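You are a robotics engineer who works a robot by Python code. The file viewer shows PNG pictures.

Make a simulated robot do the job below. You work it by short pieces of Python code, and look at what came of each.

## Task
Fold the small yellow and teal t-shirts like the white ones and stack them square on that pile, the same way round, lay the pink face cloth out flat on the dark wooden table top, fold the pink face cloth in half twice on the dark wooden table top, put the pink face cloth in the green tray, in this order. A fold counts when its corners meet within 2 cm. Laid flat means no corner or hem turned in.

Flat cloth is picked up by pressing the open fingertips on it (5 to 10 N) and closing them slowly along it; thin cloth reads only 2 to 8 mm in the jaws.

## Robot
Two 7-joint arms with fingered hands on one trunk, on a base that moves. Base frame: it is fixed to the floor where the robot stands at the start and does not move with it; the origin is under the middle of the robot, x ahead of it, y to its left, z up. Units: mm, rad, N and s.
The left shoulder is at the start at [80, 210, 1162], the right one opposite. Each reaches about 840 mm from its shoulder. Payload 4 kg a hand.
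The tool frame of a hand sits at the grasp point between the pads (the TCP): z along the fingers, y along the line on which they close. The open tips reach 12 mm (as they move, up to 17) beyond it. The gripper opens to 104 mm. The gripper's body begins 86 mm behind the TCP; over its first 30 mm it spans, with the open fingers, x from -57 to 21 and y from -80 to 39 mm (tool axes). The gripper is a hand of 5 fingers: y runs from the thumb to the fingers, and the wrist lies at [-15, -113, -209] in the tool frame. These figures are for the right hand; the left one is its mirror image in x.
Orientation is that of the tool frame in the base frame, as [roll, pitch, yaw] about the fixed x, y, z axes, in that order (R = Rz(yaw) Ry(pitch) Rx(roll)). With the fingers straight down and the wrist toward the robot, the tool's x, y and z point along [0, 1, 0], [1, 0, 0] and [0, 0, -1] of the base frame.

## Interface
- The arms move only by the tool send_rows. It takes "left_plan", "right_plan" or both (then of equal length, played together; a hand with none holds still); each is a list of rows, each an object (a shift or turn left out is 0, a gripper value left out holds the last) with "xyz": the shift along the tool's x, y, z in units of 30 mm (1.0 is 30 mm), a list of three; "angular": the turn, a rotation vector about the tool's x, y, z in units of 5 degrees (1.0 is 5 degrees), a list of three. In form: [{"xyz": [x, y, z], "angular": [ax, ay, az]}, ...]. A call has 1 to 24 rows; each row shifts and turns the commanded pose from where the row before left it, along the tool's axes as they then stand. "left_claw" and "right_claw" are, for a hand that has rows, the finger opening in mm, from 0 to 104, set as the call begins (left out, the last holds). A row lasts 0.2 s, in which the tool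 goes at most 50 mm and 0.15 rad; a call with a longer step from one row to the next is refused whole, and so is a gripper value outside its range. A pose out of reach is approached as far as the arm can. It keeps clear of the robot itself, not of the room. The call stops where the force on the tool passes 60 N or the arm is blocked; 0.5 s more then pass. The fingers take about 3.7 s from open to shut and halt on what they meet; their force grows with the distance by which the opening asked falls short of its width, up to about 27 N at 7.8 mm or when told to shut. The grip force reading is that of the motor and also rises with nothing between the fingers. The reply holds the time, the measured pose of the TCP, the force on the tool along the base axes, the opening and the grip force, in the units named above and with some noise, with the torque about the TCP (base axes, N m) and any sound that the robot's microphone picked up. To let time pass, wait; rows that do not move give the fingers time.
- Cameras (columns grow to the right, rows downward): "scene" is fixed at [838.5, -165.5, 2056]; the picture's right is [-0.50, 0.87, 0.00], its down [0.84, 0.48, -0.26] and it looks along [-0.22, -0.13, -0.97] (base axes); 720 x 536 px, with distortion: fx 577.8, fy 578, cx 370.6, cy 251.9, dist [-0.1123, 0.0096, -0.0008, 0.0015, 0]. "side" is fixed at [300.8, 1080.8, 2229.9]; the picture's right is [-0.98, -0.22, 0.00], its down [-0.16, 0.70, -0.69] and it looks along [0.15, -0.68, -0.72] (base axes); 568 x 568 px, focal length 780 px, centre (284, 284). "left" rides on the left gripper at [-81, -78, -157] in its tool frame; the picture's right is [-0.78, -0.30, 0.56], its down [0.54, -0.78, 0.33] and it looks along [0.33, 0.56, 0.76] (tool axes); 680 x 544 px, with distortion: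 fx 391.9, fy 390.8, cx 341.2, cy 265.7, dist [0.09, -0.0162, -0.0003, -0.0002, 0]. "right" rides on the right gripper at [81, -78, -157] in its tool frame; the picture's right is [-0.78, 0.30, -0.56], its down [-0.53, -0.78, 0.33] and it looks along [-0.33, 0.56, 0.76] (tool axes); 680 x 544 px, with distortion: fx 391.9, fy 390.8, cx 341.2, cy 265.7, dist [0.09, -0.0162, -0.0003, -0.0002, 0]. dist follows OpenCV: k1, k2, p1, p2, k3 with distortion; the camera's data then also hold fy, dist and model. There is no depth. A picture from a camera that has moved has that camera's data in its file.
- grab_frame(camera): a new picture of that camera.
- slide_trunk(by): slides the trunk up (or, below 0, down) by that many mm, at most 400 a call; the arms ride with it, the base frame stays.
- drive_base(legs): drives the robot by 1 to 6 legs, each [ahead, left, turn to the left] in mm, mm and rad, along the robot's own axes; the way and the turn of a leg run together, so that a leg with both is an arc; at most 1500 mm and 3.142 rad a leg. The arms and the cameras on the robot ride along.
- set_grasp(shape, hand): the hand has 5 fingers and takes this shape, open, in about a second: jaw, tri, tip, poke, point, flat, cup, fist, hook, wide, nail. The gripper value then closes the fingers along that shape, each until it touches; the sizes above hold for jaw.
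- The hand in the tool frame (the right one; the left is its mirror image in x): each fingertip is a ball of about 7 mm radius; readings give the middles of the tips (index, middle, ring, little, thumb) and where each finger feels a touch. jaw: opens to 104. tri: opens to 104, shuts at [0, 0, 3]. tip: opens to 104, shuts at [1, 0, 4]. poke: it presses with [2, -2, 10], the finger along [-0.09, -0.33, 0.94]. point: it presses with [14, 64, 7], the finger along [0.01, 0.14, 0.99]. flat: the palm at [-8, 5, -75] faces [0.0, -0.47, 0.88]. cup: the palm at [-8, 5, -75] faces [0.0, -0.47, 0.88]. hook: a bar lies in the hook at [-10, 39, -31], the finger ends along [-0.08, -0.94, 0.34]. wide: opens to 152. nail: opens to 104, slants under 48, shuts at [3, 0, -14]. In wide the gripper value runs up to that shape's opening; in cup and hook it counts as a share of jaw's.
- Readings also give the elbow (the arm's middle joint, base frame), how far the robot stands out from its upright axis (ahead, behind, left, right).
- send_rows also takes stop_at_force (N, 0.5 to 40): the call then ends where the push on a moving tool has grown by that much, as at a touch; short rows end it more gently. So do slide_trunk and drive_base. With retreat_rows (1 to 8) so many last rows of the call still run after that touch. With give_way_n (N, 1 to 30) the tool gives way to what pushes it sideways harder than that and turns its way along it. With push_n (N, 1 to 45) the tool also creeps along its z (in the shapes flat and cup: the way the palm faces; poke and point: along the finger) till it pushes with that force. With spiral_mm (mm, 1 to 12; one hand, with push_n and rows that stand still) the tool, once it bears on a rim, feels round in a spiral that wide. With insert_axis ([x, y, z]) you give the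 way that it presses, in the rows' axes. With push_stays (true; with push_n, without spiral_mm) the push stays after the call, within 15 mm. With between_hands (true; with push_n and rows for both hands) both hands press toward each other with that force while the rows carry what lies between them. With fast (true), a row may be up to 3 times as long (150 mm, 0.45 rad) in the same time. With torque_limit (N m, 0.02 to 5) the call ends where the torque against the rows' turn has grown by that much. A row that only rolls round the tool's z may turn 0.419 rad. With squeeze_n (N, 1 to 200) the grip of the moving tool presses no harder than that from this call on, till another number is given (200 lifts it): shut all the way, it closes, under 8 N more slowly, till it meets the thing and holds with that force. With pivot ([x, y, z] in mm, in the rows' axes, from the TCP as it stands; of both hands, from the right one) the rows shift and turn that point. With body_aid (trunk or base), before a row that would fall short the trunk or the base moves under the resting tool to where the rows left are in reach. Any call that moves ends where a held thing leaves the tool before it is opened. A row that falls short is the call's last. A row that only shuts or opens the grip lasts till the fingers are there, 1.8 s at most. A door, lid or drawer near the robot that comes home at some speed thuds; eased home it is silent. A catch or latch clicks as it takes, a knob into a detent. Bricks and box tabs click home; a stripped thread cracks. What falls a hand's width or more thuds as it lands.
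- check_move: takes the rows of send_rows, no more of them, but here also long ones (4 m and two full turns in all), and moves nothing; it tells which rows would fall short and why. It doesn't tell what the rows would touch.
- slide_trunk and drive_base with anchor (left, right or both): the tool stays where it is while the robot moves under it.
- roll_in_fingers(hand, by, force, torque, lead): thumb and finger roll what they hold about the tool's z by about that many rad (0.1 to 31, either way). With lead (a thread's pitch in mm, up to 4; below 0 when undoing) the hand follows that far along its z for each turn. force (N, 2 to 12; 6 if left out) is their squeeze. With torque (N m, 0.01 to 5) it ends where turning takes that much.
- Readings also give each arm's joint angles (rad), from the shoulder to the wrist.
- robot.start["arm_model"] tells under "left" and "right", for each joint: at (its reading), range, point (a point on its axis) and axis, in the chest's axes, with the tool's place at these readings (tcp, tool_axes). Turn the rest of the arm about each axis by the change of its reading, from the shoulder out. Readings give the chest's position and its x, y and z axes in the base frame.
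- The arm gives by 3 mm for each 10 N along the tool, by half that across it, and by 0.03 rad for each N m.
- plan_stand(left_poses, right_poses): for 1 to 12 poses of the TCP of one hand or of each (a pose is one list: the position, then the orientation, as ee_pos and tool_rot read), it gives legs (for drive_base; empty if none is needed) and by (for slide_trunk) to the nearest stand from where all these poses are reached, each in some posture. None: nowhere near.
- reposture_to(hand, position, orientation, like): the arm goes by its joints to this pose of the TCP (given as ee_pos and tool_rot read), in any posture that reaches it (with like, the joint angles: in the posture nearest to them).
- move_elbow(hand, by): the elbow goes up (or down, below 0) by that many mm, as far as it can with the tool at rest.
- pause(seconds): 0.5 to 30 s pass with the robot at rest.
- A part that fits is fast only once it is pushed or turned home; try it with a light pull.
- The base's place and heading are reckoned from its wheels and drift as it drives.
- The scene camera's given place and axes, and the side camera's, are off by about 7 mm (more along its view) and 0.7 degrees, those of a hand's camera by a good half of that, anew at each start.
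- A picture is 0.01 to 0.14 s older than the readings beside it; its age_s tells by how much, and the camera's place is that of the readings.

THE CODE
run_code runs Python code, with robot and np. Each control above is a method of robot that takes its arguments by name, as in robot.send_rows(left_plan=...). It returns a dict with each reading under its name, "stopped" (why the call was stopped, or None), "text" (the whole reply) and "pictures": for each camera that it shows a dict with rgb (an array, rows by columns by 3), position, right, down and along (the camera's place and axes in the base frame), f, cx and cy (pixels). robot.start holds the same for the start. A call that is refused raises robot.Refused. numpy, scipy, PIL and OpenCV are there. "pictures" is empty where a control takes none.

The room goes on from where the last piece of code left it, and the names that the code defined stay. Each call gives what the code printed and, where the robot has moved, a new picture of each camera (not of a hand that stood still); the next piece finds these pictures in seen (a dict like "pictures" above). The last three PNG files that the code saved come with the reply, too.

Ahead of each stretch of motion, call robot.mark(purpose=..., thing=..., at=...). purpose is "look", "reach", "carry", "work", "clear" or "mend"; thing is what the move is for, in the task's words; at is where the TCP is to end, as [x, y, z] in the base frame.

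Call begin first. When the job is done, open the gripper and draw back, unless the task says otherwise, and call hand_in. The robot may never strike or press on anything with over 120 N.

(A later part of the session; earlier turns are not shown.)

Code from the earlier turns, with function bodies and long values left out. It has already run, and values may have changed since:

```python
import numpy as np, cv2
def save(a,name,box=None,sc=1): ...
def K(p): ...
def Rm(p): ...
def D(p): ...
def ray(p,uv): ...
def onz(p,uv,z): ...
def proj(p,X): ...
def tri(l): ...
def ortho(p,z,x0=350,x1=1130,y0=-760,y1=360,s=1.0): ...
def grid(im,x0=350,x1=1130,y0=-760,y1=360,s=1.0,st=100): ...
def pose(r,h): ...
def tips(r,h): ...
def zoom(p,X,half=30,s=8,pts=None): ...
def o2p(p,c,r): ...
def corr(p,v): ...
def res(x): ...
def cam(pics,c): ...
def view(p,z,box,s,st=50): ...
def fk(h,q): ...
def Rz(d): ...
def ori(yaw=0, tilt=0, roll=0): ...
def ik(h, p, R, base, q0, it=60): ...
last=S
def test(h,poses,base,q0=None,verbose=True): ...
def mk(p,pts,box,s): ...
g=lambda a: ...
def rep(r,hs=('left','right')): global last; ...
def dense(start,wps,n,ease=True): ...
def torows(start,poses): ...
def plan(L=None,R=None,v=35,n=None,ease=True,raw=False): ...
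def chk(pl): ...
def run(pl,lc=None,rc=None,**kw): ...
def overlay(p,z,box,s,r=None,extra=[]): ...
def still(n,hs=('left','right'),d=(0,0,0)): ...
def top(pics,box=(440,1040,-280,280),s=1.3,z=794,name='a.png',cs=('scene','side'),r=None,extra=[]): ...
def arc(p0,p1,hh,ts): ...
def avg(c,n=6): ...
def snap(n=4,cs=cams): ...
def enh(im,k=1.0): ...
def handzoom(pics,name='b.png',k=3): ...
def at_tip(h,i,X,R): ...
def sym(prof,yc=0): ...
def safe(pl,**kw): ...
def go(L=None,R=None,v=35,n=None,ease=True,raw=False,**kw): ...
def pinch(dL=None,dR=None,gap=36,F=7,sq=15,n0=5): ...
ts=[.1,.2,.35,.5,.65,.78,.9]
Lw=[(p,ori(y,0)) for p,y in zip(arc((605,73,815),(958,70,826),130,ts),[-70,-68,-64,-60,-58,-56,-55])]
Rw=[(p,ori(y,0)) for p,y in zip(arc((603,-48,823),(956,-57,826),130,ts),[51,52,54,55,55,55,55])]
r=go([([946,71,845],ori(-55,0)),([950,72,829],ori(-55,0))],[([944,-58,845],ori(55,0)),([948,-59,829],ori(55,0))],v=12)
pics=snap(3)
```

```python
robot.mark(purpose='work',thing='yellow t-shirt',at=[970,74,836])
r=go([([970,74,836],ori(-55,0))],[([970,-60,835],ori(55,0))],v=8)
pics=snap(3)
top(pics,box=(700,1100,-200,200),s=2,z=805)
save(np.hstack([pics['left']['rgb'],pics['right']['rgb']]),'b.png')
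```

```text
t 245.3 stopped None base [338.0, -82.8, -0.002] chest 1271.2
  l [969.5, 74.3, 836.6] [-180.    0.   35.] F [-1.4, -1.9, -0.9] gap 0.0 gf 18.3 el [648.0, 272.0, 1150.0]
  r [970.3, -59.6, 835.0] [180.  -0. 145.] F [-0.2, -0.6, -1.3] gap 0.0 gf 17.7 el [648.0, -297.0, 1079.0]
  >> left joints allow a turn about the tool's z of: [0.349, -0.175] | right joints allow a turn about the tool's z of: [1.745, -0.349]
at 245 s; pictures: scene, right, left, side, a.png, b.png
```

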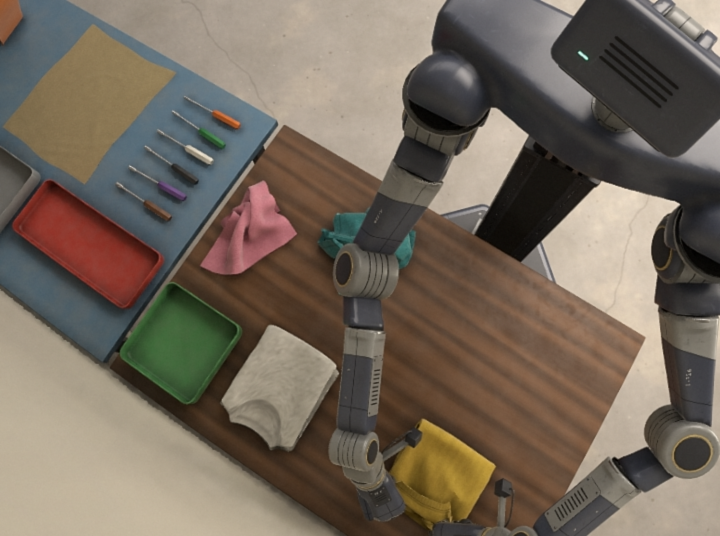

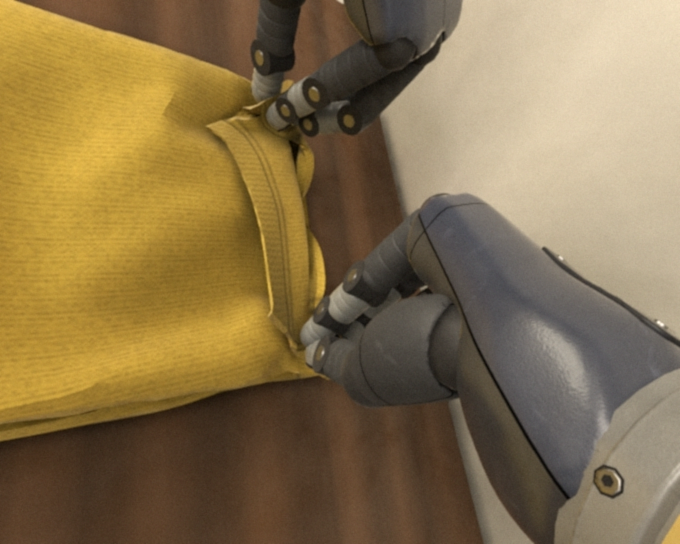

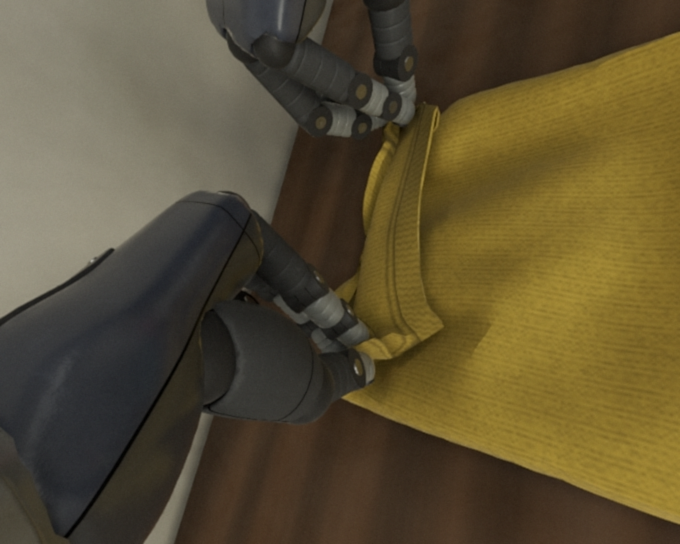

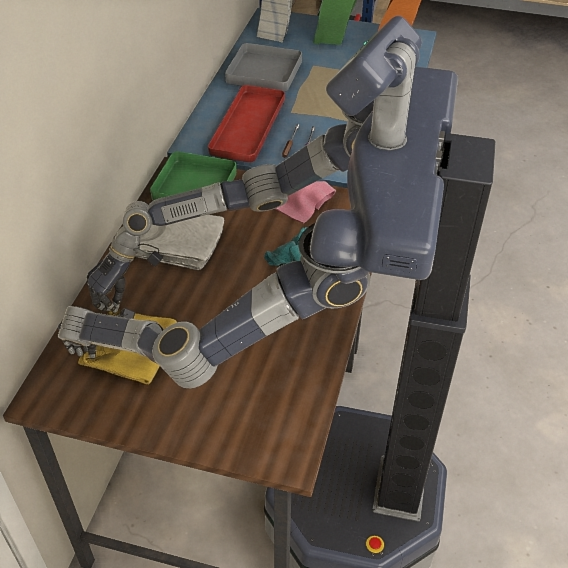

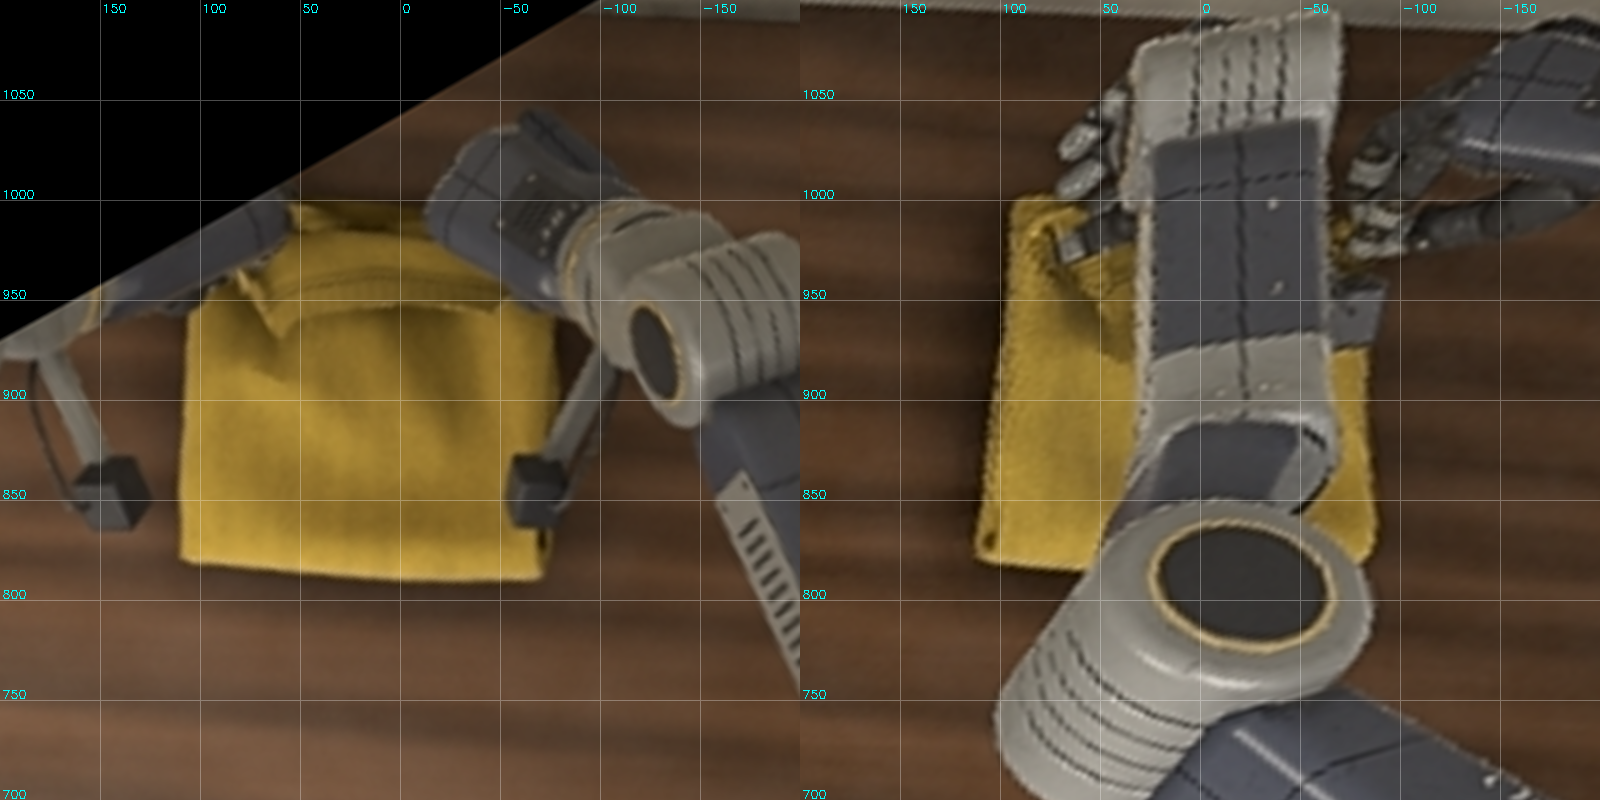

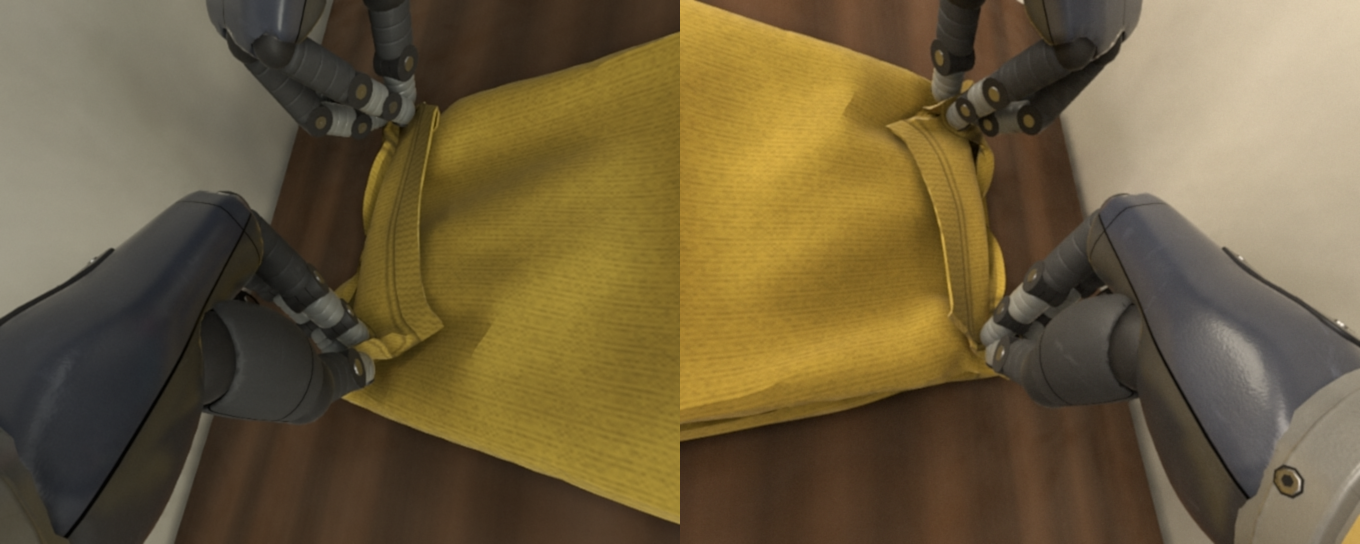

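```python
robot.mark(purpose='clear',thing='yellow t-shirt',at=[988,80,880])
r=go([([976,75,837],None),([987,77,838],None)],[([976,-61,836],None),([987,-63,837],None)],n=6,ease=False,lc=31,rc=31)
r=go([([992,82,850],None),([988,88,885],ori(-58,0))],[([992,-66,850],None),([988,-70,885],ori(58,0))],v=16)
pics=snap(3)
top(pics,box=(700,1100,-200,200),s=2,z=805)
save(np.hstack([pics['left']['rgb'],pics['right']['rgb']]),'b.png')
top(pics,box=(800,1080,-150,150),s=2.5,z=808,cs=('left','right'),name='c.png')
```

```text
t 247.6 stopped None base [338.0, -82.8, -0.002] chest 1271.2
  l [987.8, 76.8, 837.9] [-180.    0.   35.] F [-1.4, 0.2, -0.3] gap 24.6 gf 1.0 el [659.0, 254.0, 1150.0]
  r [986.9, -63.4, 836.9] [180.  -0. 145.] F [0.0, 1.3, -0.2] gap 31.2 gf 0.1 el [659.0, -286.0, 1093.0]
  >> left joints allow a turn about the tool's z of: [0.175, -0.349] | right joints allow a turn about the tool's z of: [1.571, -0.175]
t 249.0 stopped None base [338.0, -82.8, -0.002] chest 1271.1
  l [987.1, 88.0, 885.1] [180.   0.  32.] F [0.8, -0.1, -1.5] gap 33.0 gf 0.0 el [657.0, 275.0, 1174.0]
  r [986.8, -70.1, 884.7] [-180.    0.  148.] F [0.4, -0.6, -0.4] gap 31.2 gf 0.1 el [663.0, -302.0, 1099.0]
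  >> left joints allow a turn about the tool's z of: [0.349, -0.349] | right joints allow a turn about the tool's z of: [1.92, -0.349]
at 249 s; pictures: scene, right, left, side, a.png, b.png, c.png
```

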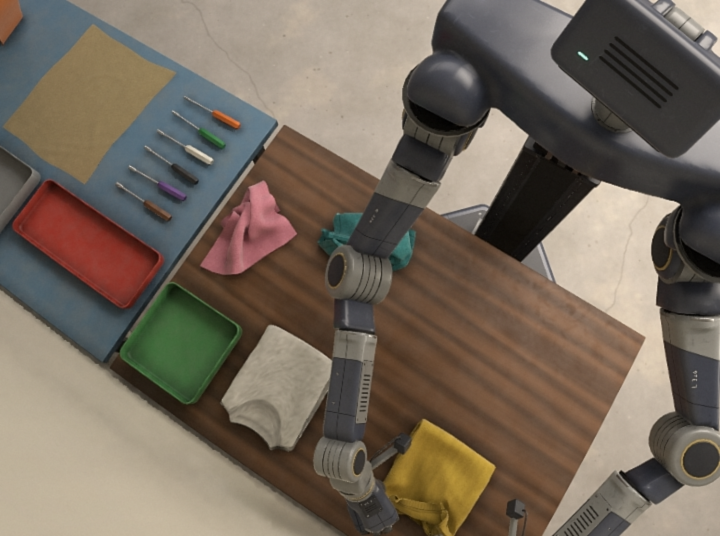

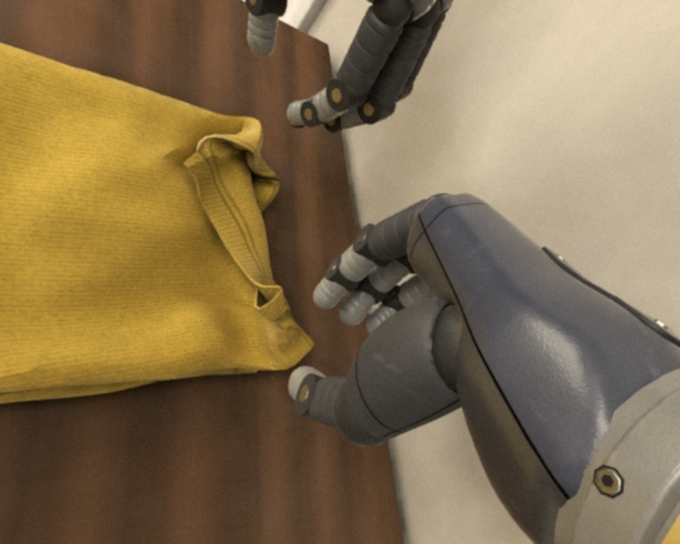

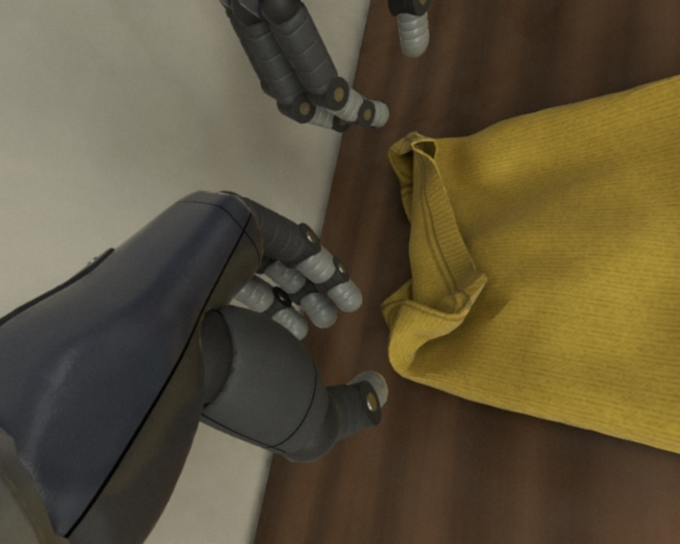

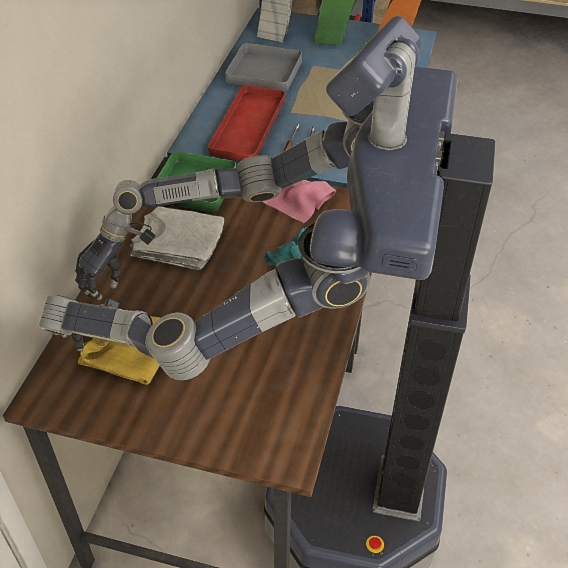

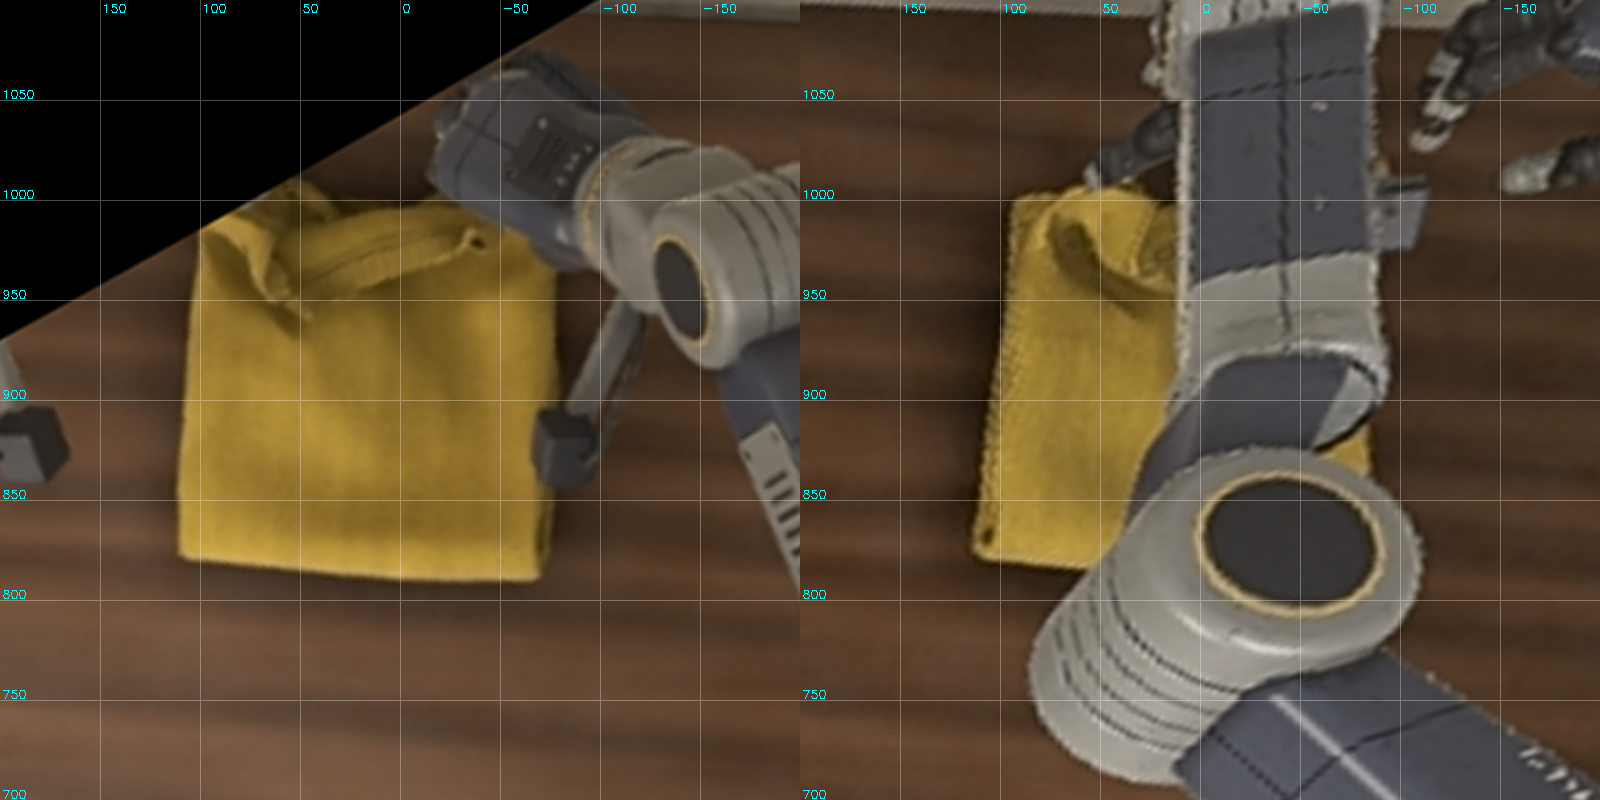

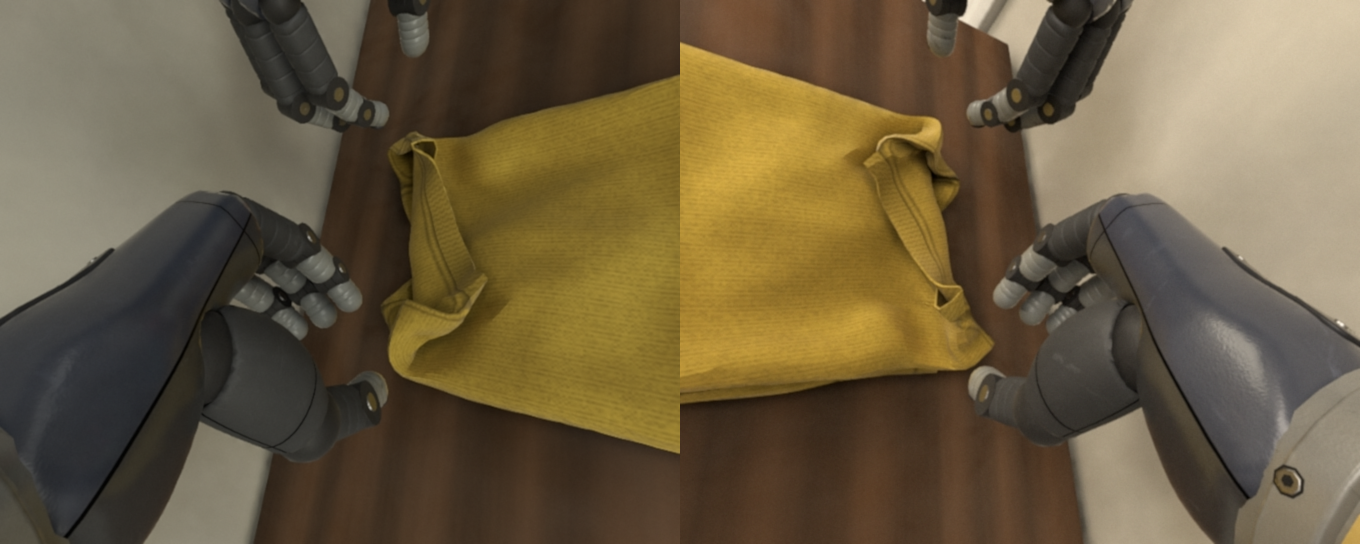

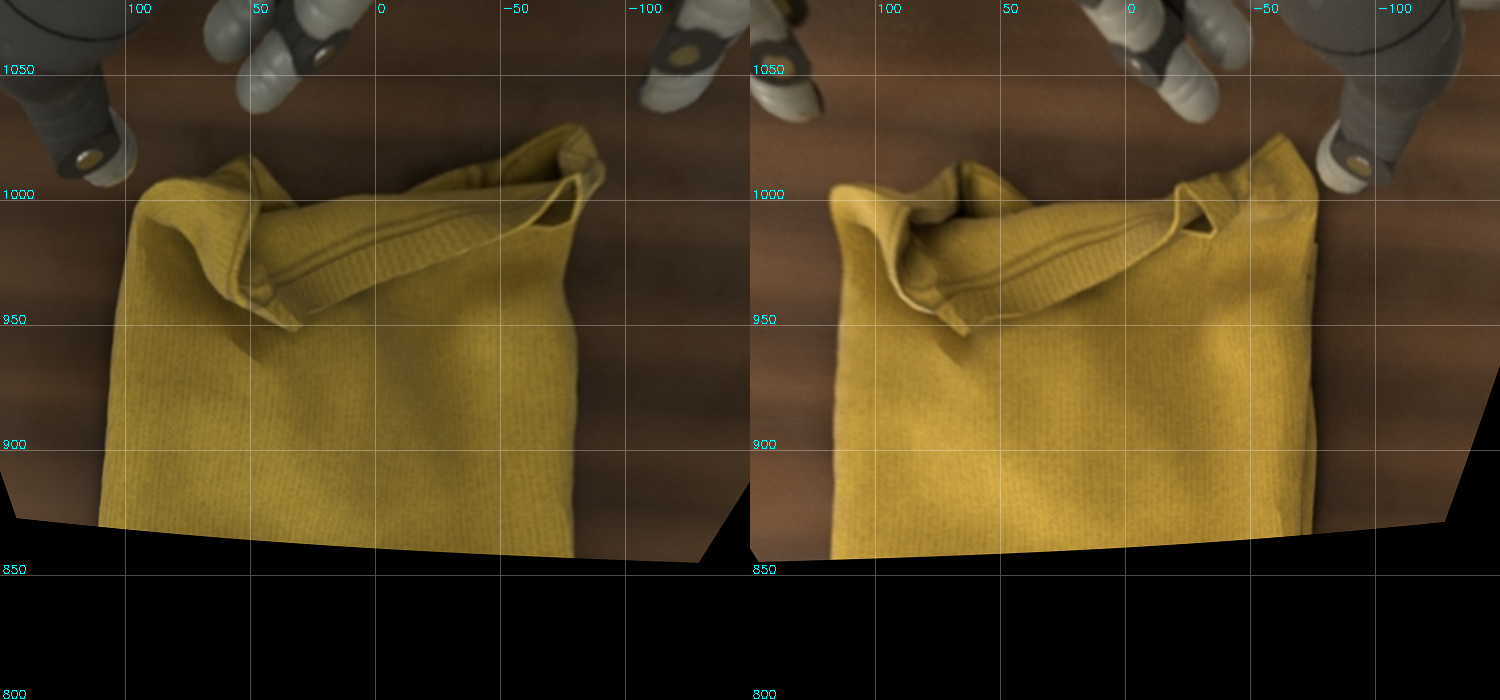

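```python
def crop(im,box,k,grid=20):
    x0,y0,x1,y1=box
    o=cv2.resize(im[y0:y1,x0:x1],None,fx=k,fy=k,interpolation=cv2.INTER_CUBIC).copy()
    for x in range((x0//grid+1)*grid,x1,grid):
        X=int((x-x0+.5)*k); cv2.line(o,(X,0),(X,10),(0,255,255),1); cv2.putText(o,str(x),(X-12,24),0,.42,(0,255,255),1)
    for y in range((y0//grid+1)*grid,y1,grid):
        Y=int((y-y0+.5)*k); cv2.line(o,(0,Y),(10,Y),(0,255,255),1); cv2.putText(o,str(y),(12,Y+4),0,.42,(0,255,255),1)
    return o
pics=snap(6)
save(np.hstack([crop(pics['left']['rgb'],(350,110,550,410),3.6),crop(pics['right']['rgb'],(150,95,350,395),3.6)]),'a.png')
save(np.hstack([crop(pics['scene']['rgb'],(365,406,505,536),6),crop(pics['side']['rgb'],(60,280,180,410),6)]),'b.png')
```

```text
at 249 s; pictures: a.png, b.png
```

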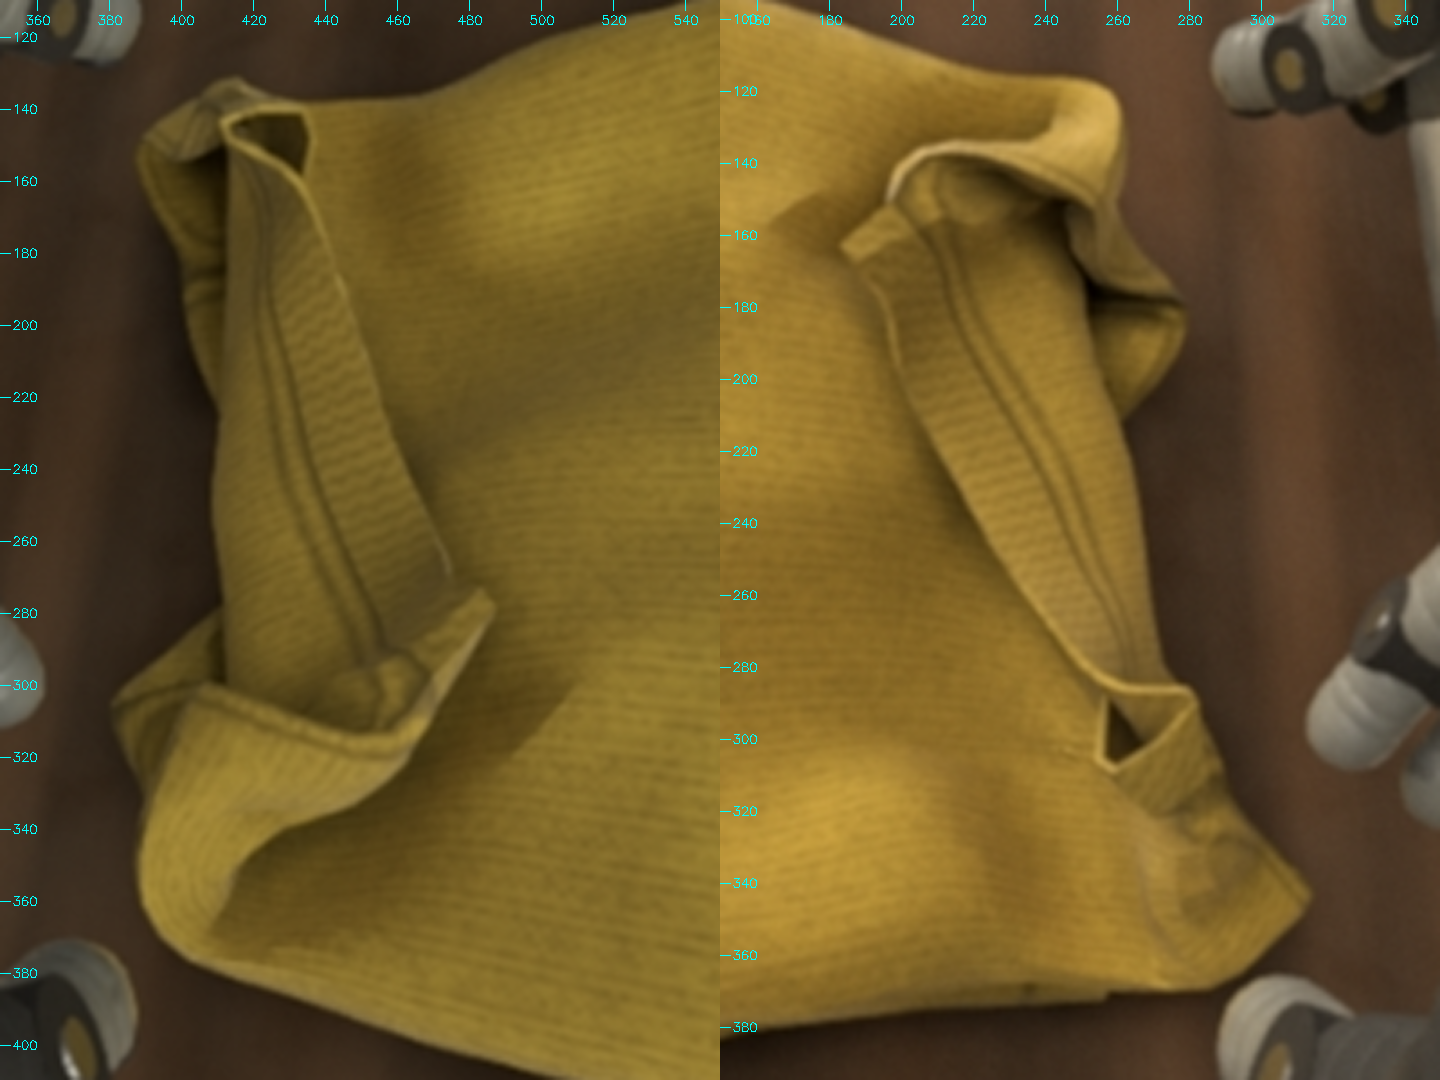

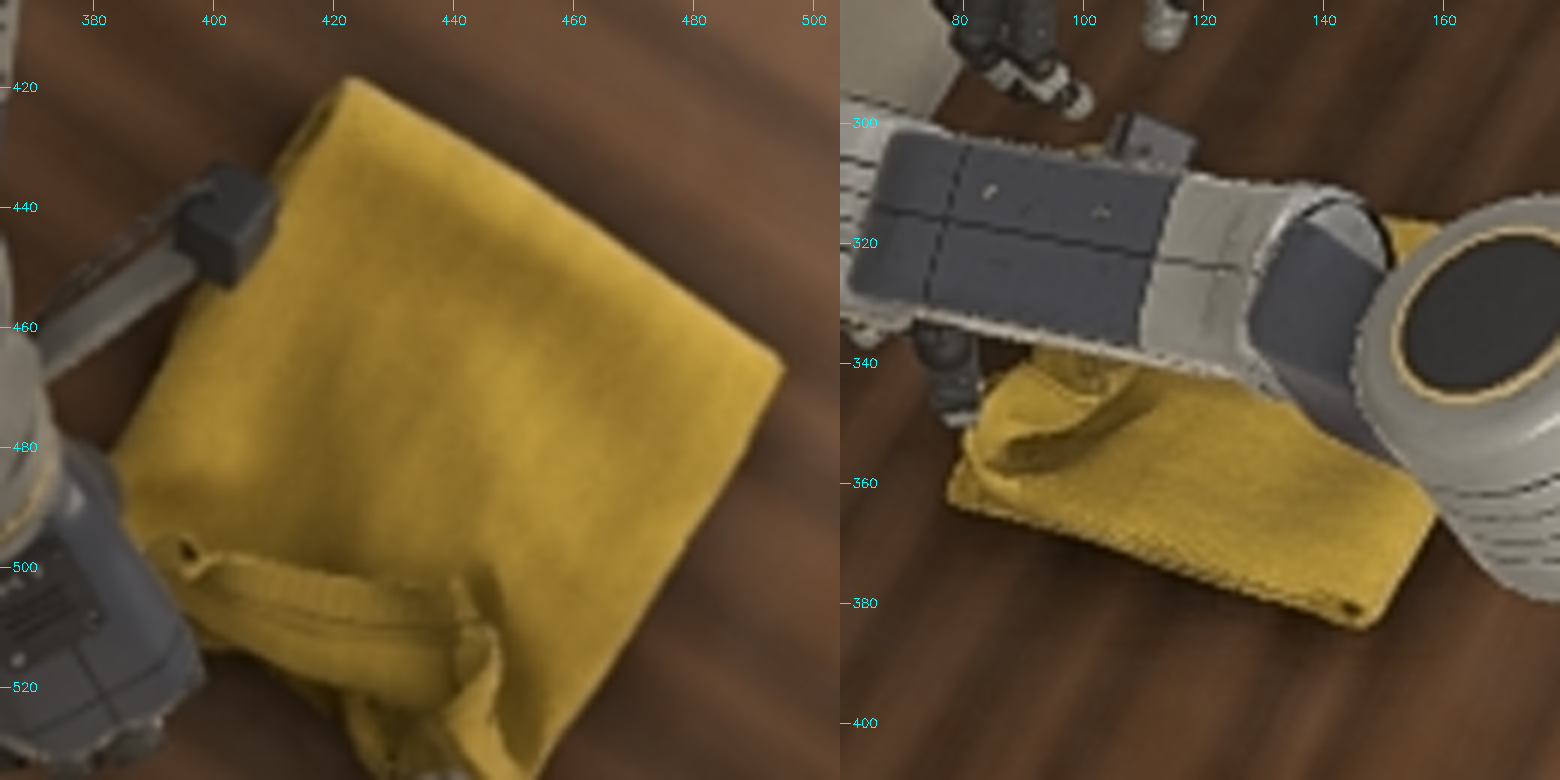

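```python
cl,cr,cs_,cd=[cam(pics,c) for c in('left','right','scene','side')]
P={'Ltip':((485,276),(184,163)),'Lcollar base':((464,312),(199,146)),'Lshoulder end':((406,301),(246,152)),'Lcrest':((390,358),(258,122)),
'Lbump':((381,306),(278,182)),'Rtip':((412,143),(281,287)),'Rtip front':((434,142),(257,308)),'Rshoulder':((390,149),(313,343)),'dent':((510,297),(177,149))}
for k,(a,b) in P.items(): print(k,tri([(cl,a),(cr,b)]))
print('hemL',onz(cd,(77,362),797),'foldL',onz(cd,(146,384),797))
print(tips(last,'left').round(0),tips(last,'right').round(0))
```

```text
Ltip (array([937.9,  42.6, 841.7]), [1.0, 1.0])
Lcollar base (array([949.3,  60.7, 835.8]), [1.2, 1.2])
Lshoulder end (array([976.9,  57.7, 845.7]), [3.0, 3.0])
Lcrest (array([989.4,  89.2, 838.2]), [0.8, 0.8])
Lbump (array([1008.1,   54.9,  822.6]), [1.3, 1.3])
Rtip (array([979.2, -37.2, 861.2]), [1.1, 1.1])
Rtip front (array([971.1, -45.1, 847. ]), [1.6, 1.6])
Rshoulder (array([1015.5,  -64.5,  827.3]), [1.1, 1.1])
dent (array([930.9,  52.6, 838.5]), [3.5, 3.5])
hemL [1006.19128599   84.75704742  797.        ] foldL [829.55789497 107.90905842 797.        ]
[[ 993.   66.  881.]
 [1008.   75.  882.]
 [1023.   82.  885.]
 [1037.   89.  896.]
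 [ 975.  108.  884.]] [[ 993.  -47.  880.]
 [1008.  -57.  881.]
 [1022.  -65.  885.]
 [1037.  -71.  897.]
 [ 974.  -90.  881.]]
at 249 s; pictures: none, as the robot has not moved
```

```python
def sweep(camlist,box,zs,s=1.5,win=15,hp=6):
    x0,x1,y0,y1=box; sc=[]
    for z in zs:
        ims=[]
        for c in camlist:
            g=np.log(ortho(c,z,x0,x1,y0,y1,s).astype(np.float32).mean(2)+8)
            g=cv2.GaussianBlur(g,(0,0),.6*s)-cv2.GaussianBlur(g,(0,0),hp*s); ims.append(g)
        B=lambda a:cv2.GaussianBlur(a,(0,0),win*s/3)
        t=0;k=0
        for i in range(len(ims)):
            for j in range(i+1,len(ims)):
                t=t+B(ims[i]*ims[j])/np.sqrt(B(ims[i]**2)*B(ims[j]**2)+1e-10);k+=1
        sc.append(t/k)
    sc=np.array(sc); return np.array(zs)[sc.argmax(0)],sc.max(0)
box=(870,1040,-100,120);s=1.5
Z,C=sweep([cl,cr],box,np.arange(792,866,1.5),s,win=15,hp=3)
for x in range(1020,879,-10):
    print(x,' '.join(('%4d'%Z[int((box[1]-x)*s),int((box[3]-y)*s)] if C[int((box[1]-x)*s),int((box[3]-y)*s)]>.45 else '   .') for y in range(110,-91,-10)))
print('    '+' '.join('%4d'%y for y in range(110,-91,-10)))
```

```text
1020    .    .    .  822  823    .    .    .  823  828  832  831  801  801  798  793  810  811    .  804    .
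1010    .    .    .    .    .    .    .  819  816  837  843  846  855  802  799    .    .    .  829    .    .
1000    .    .  834    .    .    .    .  817  816  808  861  862  862    .    .    .    .    .    .    .    .
990    .  832  834    .    .    .    .  814  814  811    .    .    .    .    .  849    .    .    .    .    .
980  855  804    .  832  850    .    .    .  810  822  822  820    .    .    .    .    .    .  811  811  811
970  822  822    .  834    .  846    .  823  823  823  822  823  828    .    .    .  811  811  808  808  808
960  820  820    .  835    .  844    .  823  823  820  820  822  828    .    .  808  817  811  810  810  810
950  819  819  820    .  838  841  840    .    .  820  820  822    .    .  808  811  817    .  813  813  813
940  819  819  819    .  838  840  838  840    .  822  822    .    .    .    .  813    .  814  814  814  814
930  819  819  819    .  828  829  829    .    .    .    .    .    .    .    .    .    .  816  816  816  816
920  819  819  819  825  825  826  829  829    .  823    .    .    .    .    .    .    .  814  814  814  814
910  819  819    .    .  825    .    .    .    .  823    .    .    .    .    .    .    .    .  813  813  813
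900  817  817    .  820  820    .    .    .  823    .    .    .    .    .    .    .    .  826  811  811  811
890  816  816    .  820  819    .    .    .    .    .    .    .    .    .    .    .    .    .  811  811  811
880  816  816    .  819  817  817    .    .    .    .  862    .    .    .    .    .    .  826  811  811  811
     110  100   90   80   70   60   50   40   30   20   10    0  -10  -20  -30  -40  -50  -60  -70  -80  -90
at 249 s; pictures: none, as the robot has not moved
```

```python
robot.mark(purpose='mend',thing='yellow t-shirt collar',at=[947,59,845])
Lw=[([955,72,882],ori(-42,16)),([942,63,862],ori(-35,25)),([946,59,845],ori(-35,25))]
Rw=[([982,-58,888],ori(45,10)),([980,-48,872],ori(38,15)),([982,-46,848],ori(38,15))]
r=go(Lw,Rw,v=20)
pics=snap(3)
handzoom(pics)
top(pics,box=(780,1080,-150,150),s=2.5,z=835,name='a.png')
```

```text
t 251.1 stopped None base [338.0, -82.8, -0.002] chest 1271.1
  l [946.1, 59.8, 844.4] [155.  -0.  55.] F [-0.2, 0.9, 0.7] gap 33.0 gf 0.1 el [547.0, 321.0, 1084.0]
  r [982.0, -45.4, 848.7] [165.   0. 128.] F [1.4, 1.2, -1.6] gap 31.2 gf 0.1 el [602.0, -315.0, 1035.0]
  >> left joints allow a turn about the tool's z of: [2.094, 0.0] | right joints allow a turn about the tool's z of: [1.745, -0.873]
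at 251 s; pictures: scene, right, left, side, b.png, a.png
```

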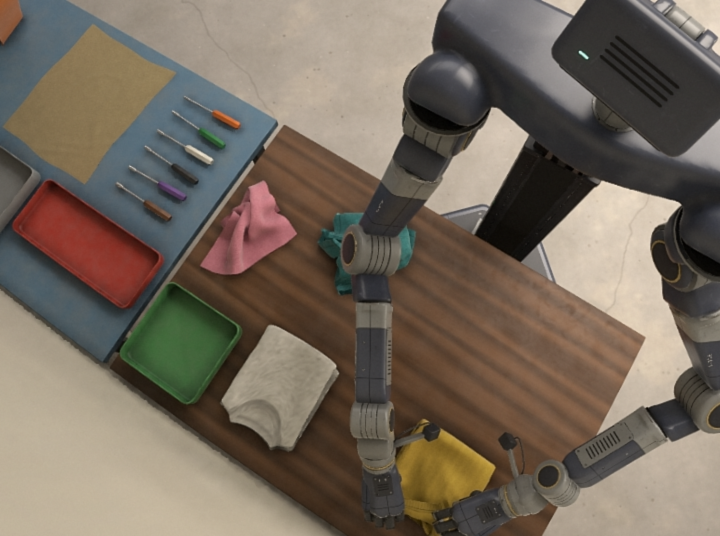

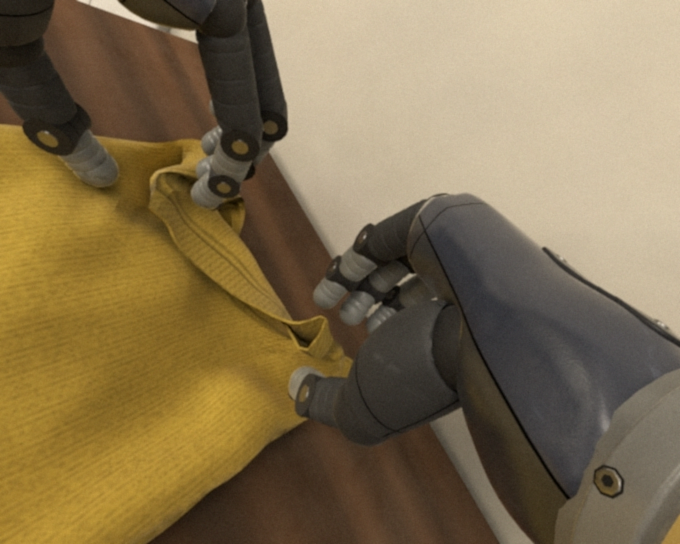

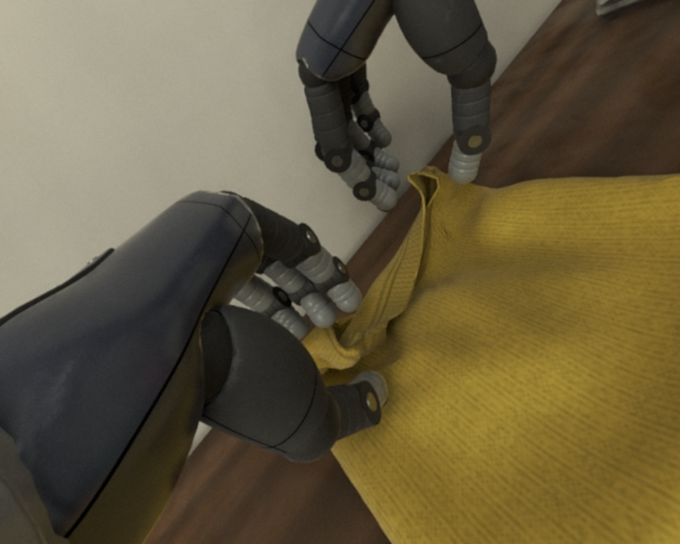

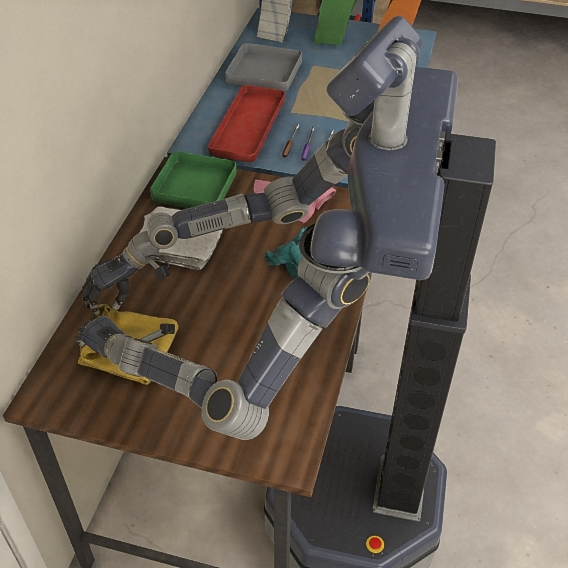

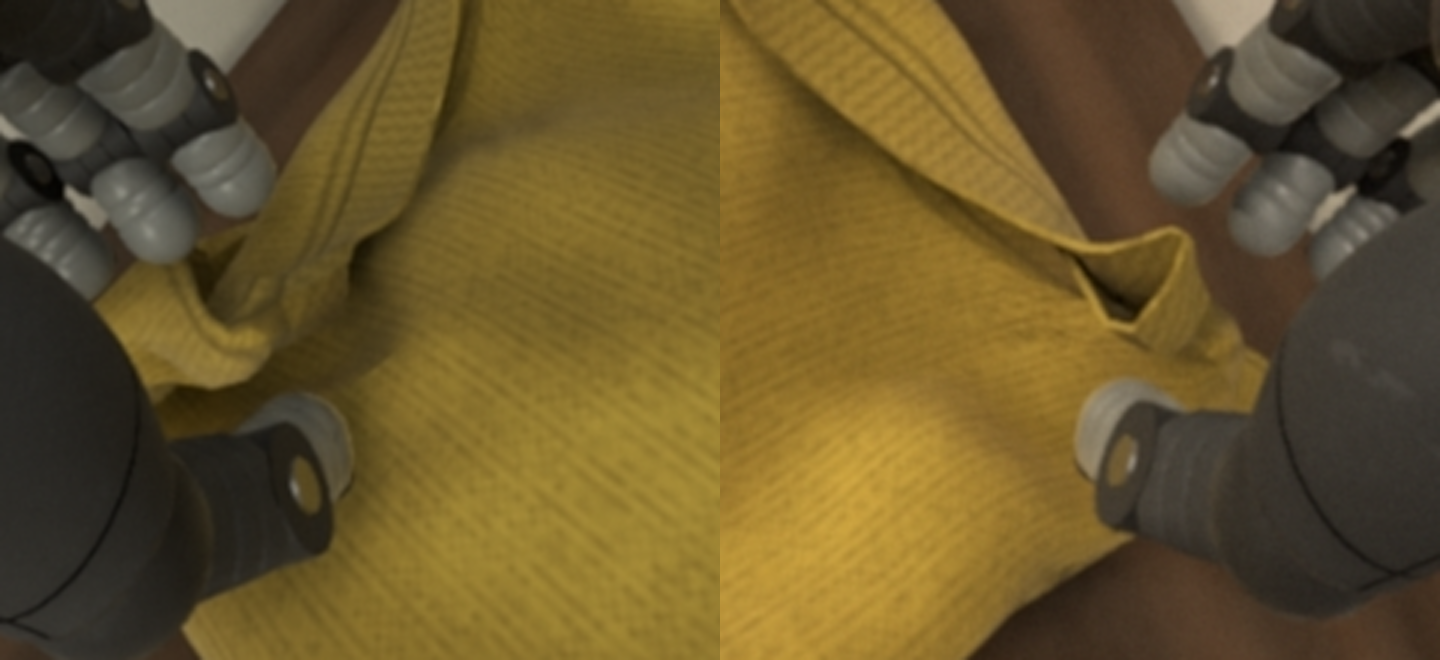

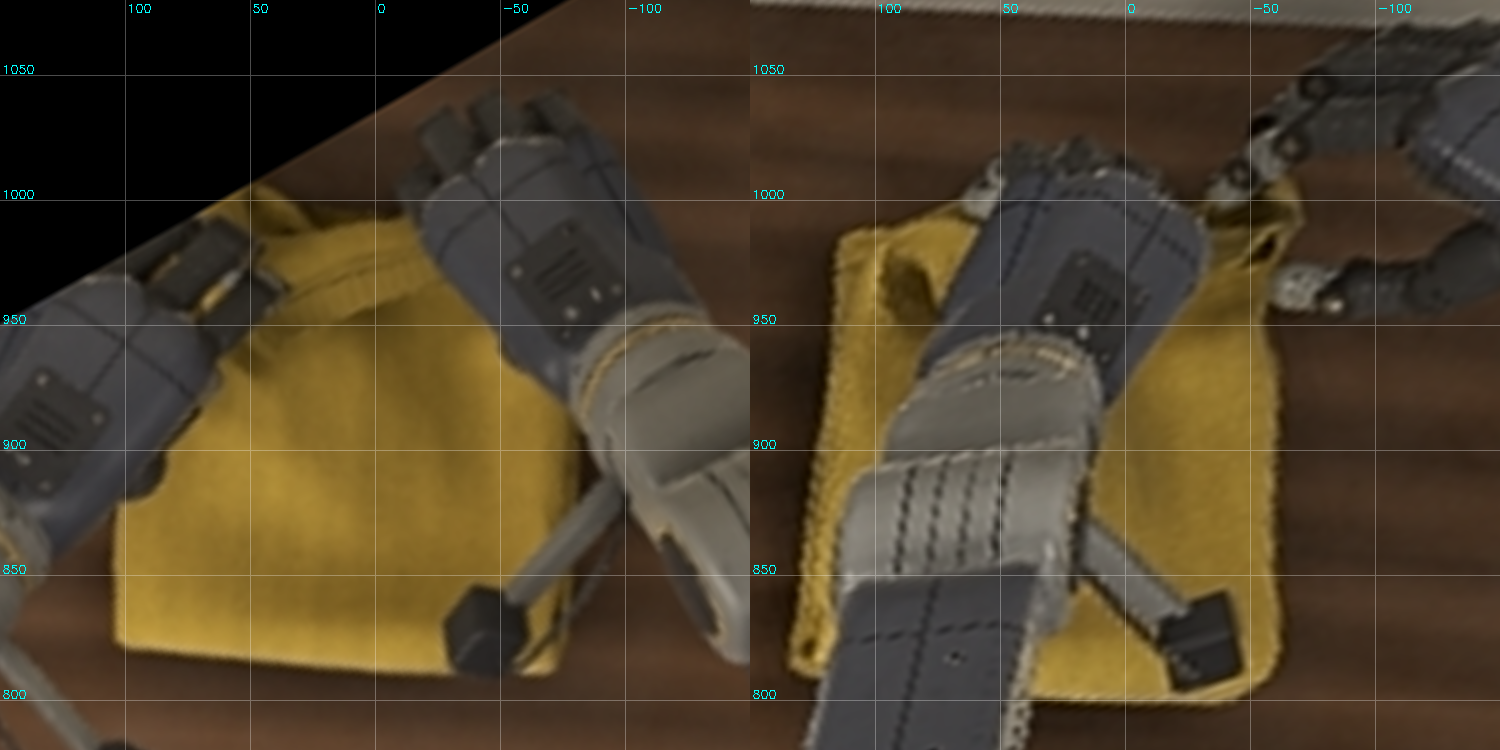

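```python
print(last['left_joint angles'],last['right_joint angles'])
Lw=[([935,66,895],ori(-38,20)),([885,76,960],ori(-42,12)),([818,80,990],ori(-45,8))]
Rw=[([955,-47,905],ori(38,12)),([895,-48,972],ori(40,10)),([818,-50,1003],ori(42,8))]
c=chk(plan(Lw,Rw,v=30))
if 'every row' in c['text']:
    p,Rl=pose(last,'left'); q,Rr=pose(last,'right')
    r=go([(p+[4,-1,-2],None)],[(q+[1,-1,-4],None)],n=3)if False else None
    pl=plan([(p+[4,-1,-2],None)],[(q+[1,-1,-4],None)],n=3)
    for k in pl: pl[k]+=[{'xyz':[0,0,0]}]*5
    r=run(pl,lc=0,rc=0,squeeze_n=16)
    print(r['left_fingertips'],r['right_fingertips'])
    pics=snap(3); handzoom(pics)
```

```text
[0.883, 0.885, -1.728, 1.176, 1.728, -0.182, -0.84] [0.052, 0.716, -0.749, 0.887, 0.693, -0.567, -0.29]
check 11 rows: every row is in reach
left fingertips at the last pose, as now bent (base frame): [[830.0, 60.0, 989.0], [842.0, 71.0, 990.0], [854.0, 83.0, 993.0], [865.0, 94.0, 1006.0], [802.0, 96.0, 985.0]]
right fingertips at the last pose, as now bent (base frame): [[832.0, -29.0, 1002.0], [844.0, -42.0, 1002.0], [854.0, -54.0, 1006.0], [865.0, -66.0, 1018.0], [802.0, -65.0, 997.0]]
t 253.1 stopped None base [338.0, -82.8, -0.002] chest 1271.1
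  l [950.2, 58.6, 842.3] [155.  -0.  55.] F [-1.7, 1.6, -0.6] gap 33.0 gf 0.1 el [548.0, 316.0, 1080.0]
  r [983.1, -46.8, 845.0] [165.   0. 128.] F [0.4, 1.0, -0.9] gap 0.0 gf 15.9 el [602.0, -315.0, 1035.0]
  >> left_mean force: [-1.72, 1.55, -0.5] | right_mean force: [0.27, 0.96, -1.04] | left joints allow a turn about the tool's z of: [1.92, 0.0] | right joints allow a turn about the tool's z of: [1.745, -0.873]
[[-6.1, 21.9, 4.1], [11.0, 22.1, 3.6], [27.3, 23.7, 0.2], [42.9, 25.6, -11.2], [0.2, -23.4, 1.4]] [[6.2, 2.0, 4.6], [-11.0, 1.2, 3.7], [-26.8, 0.5, 0.5], [-43.2, 2.5, -13.2], [-1.0, -10.9, 3.9]]
at 255 s; pictures: scene, right, left, side, b.png
```

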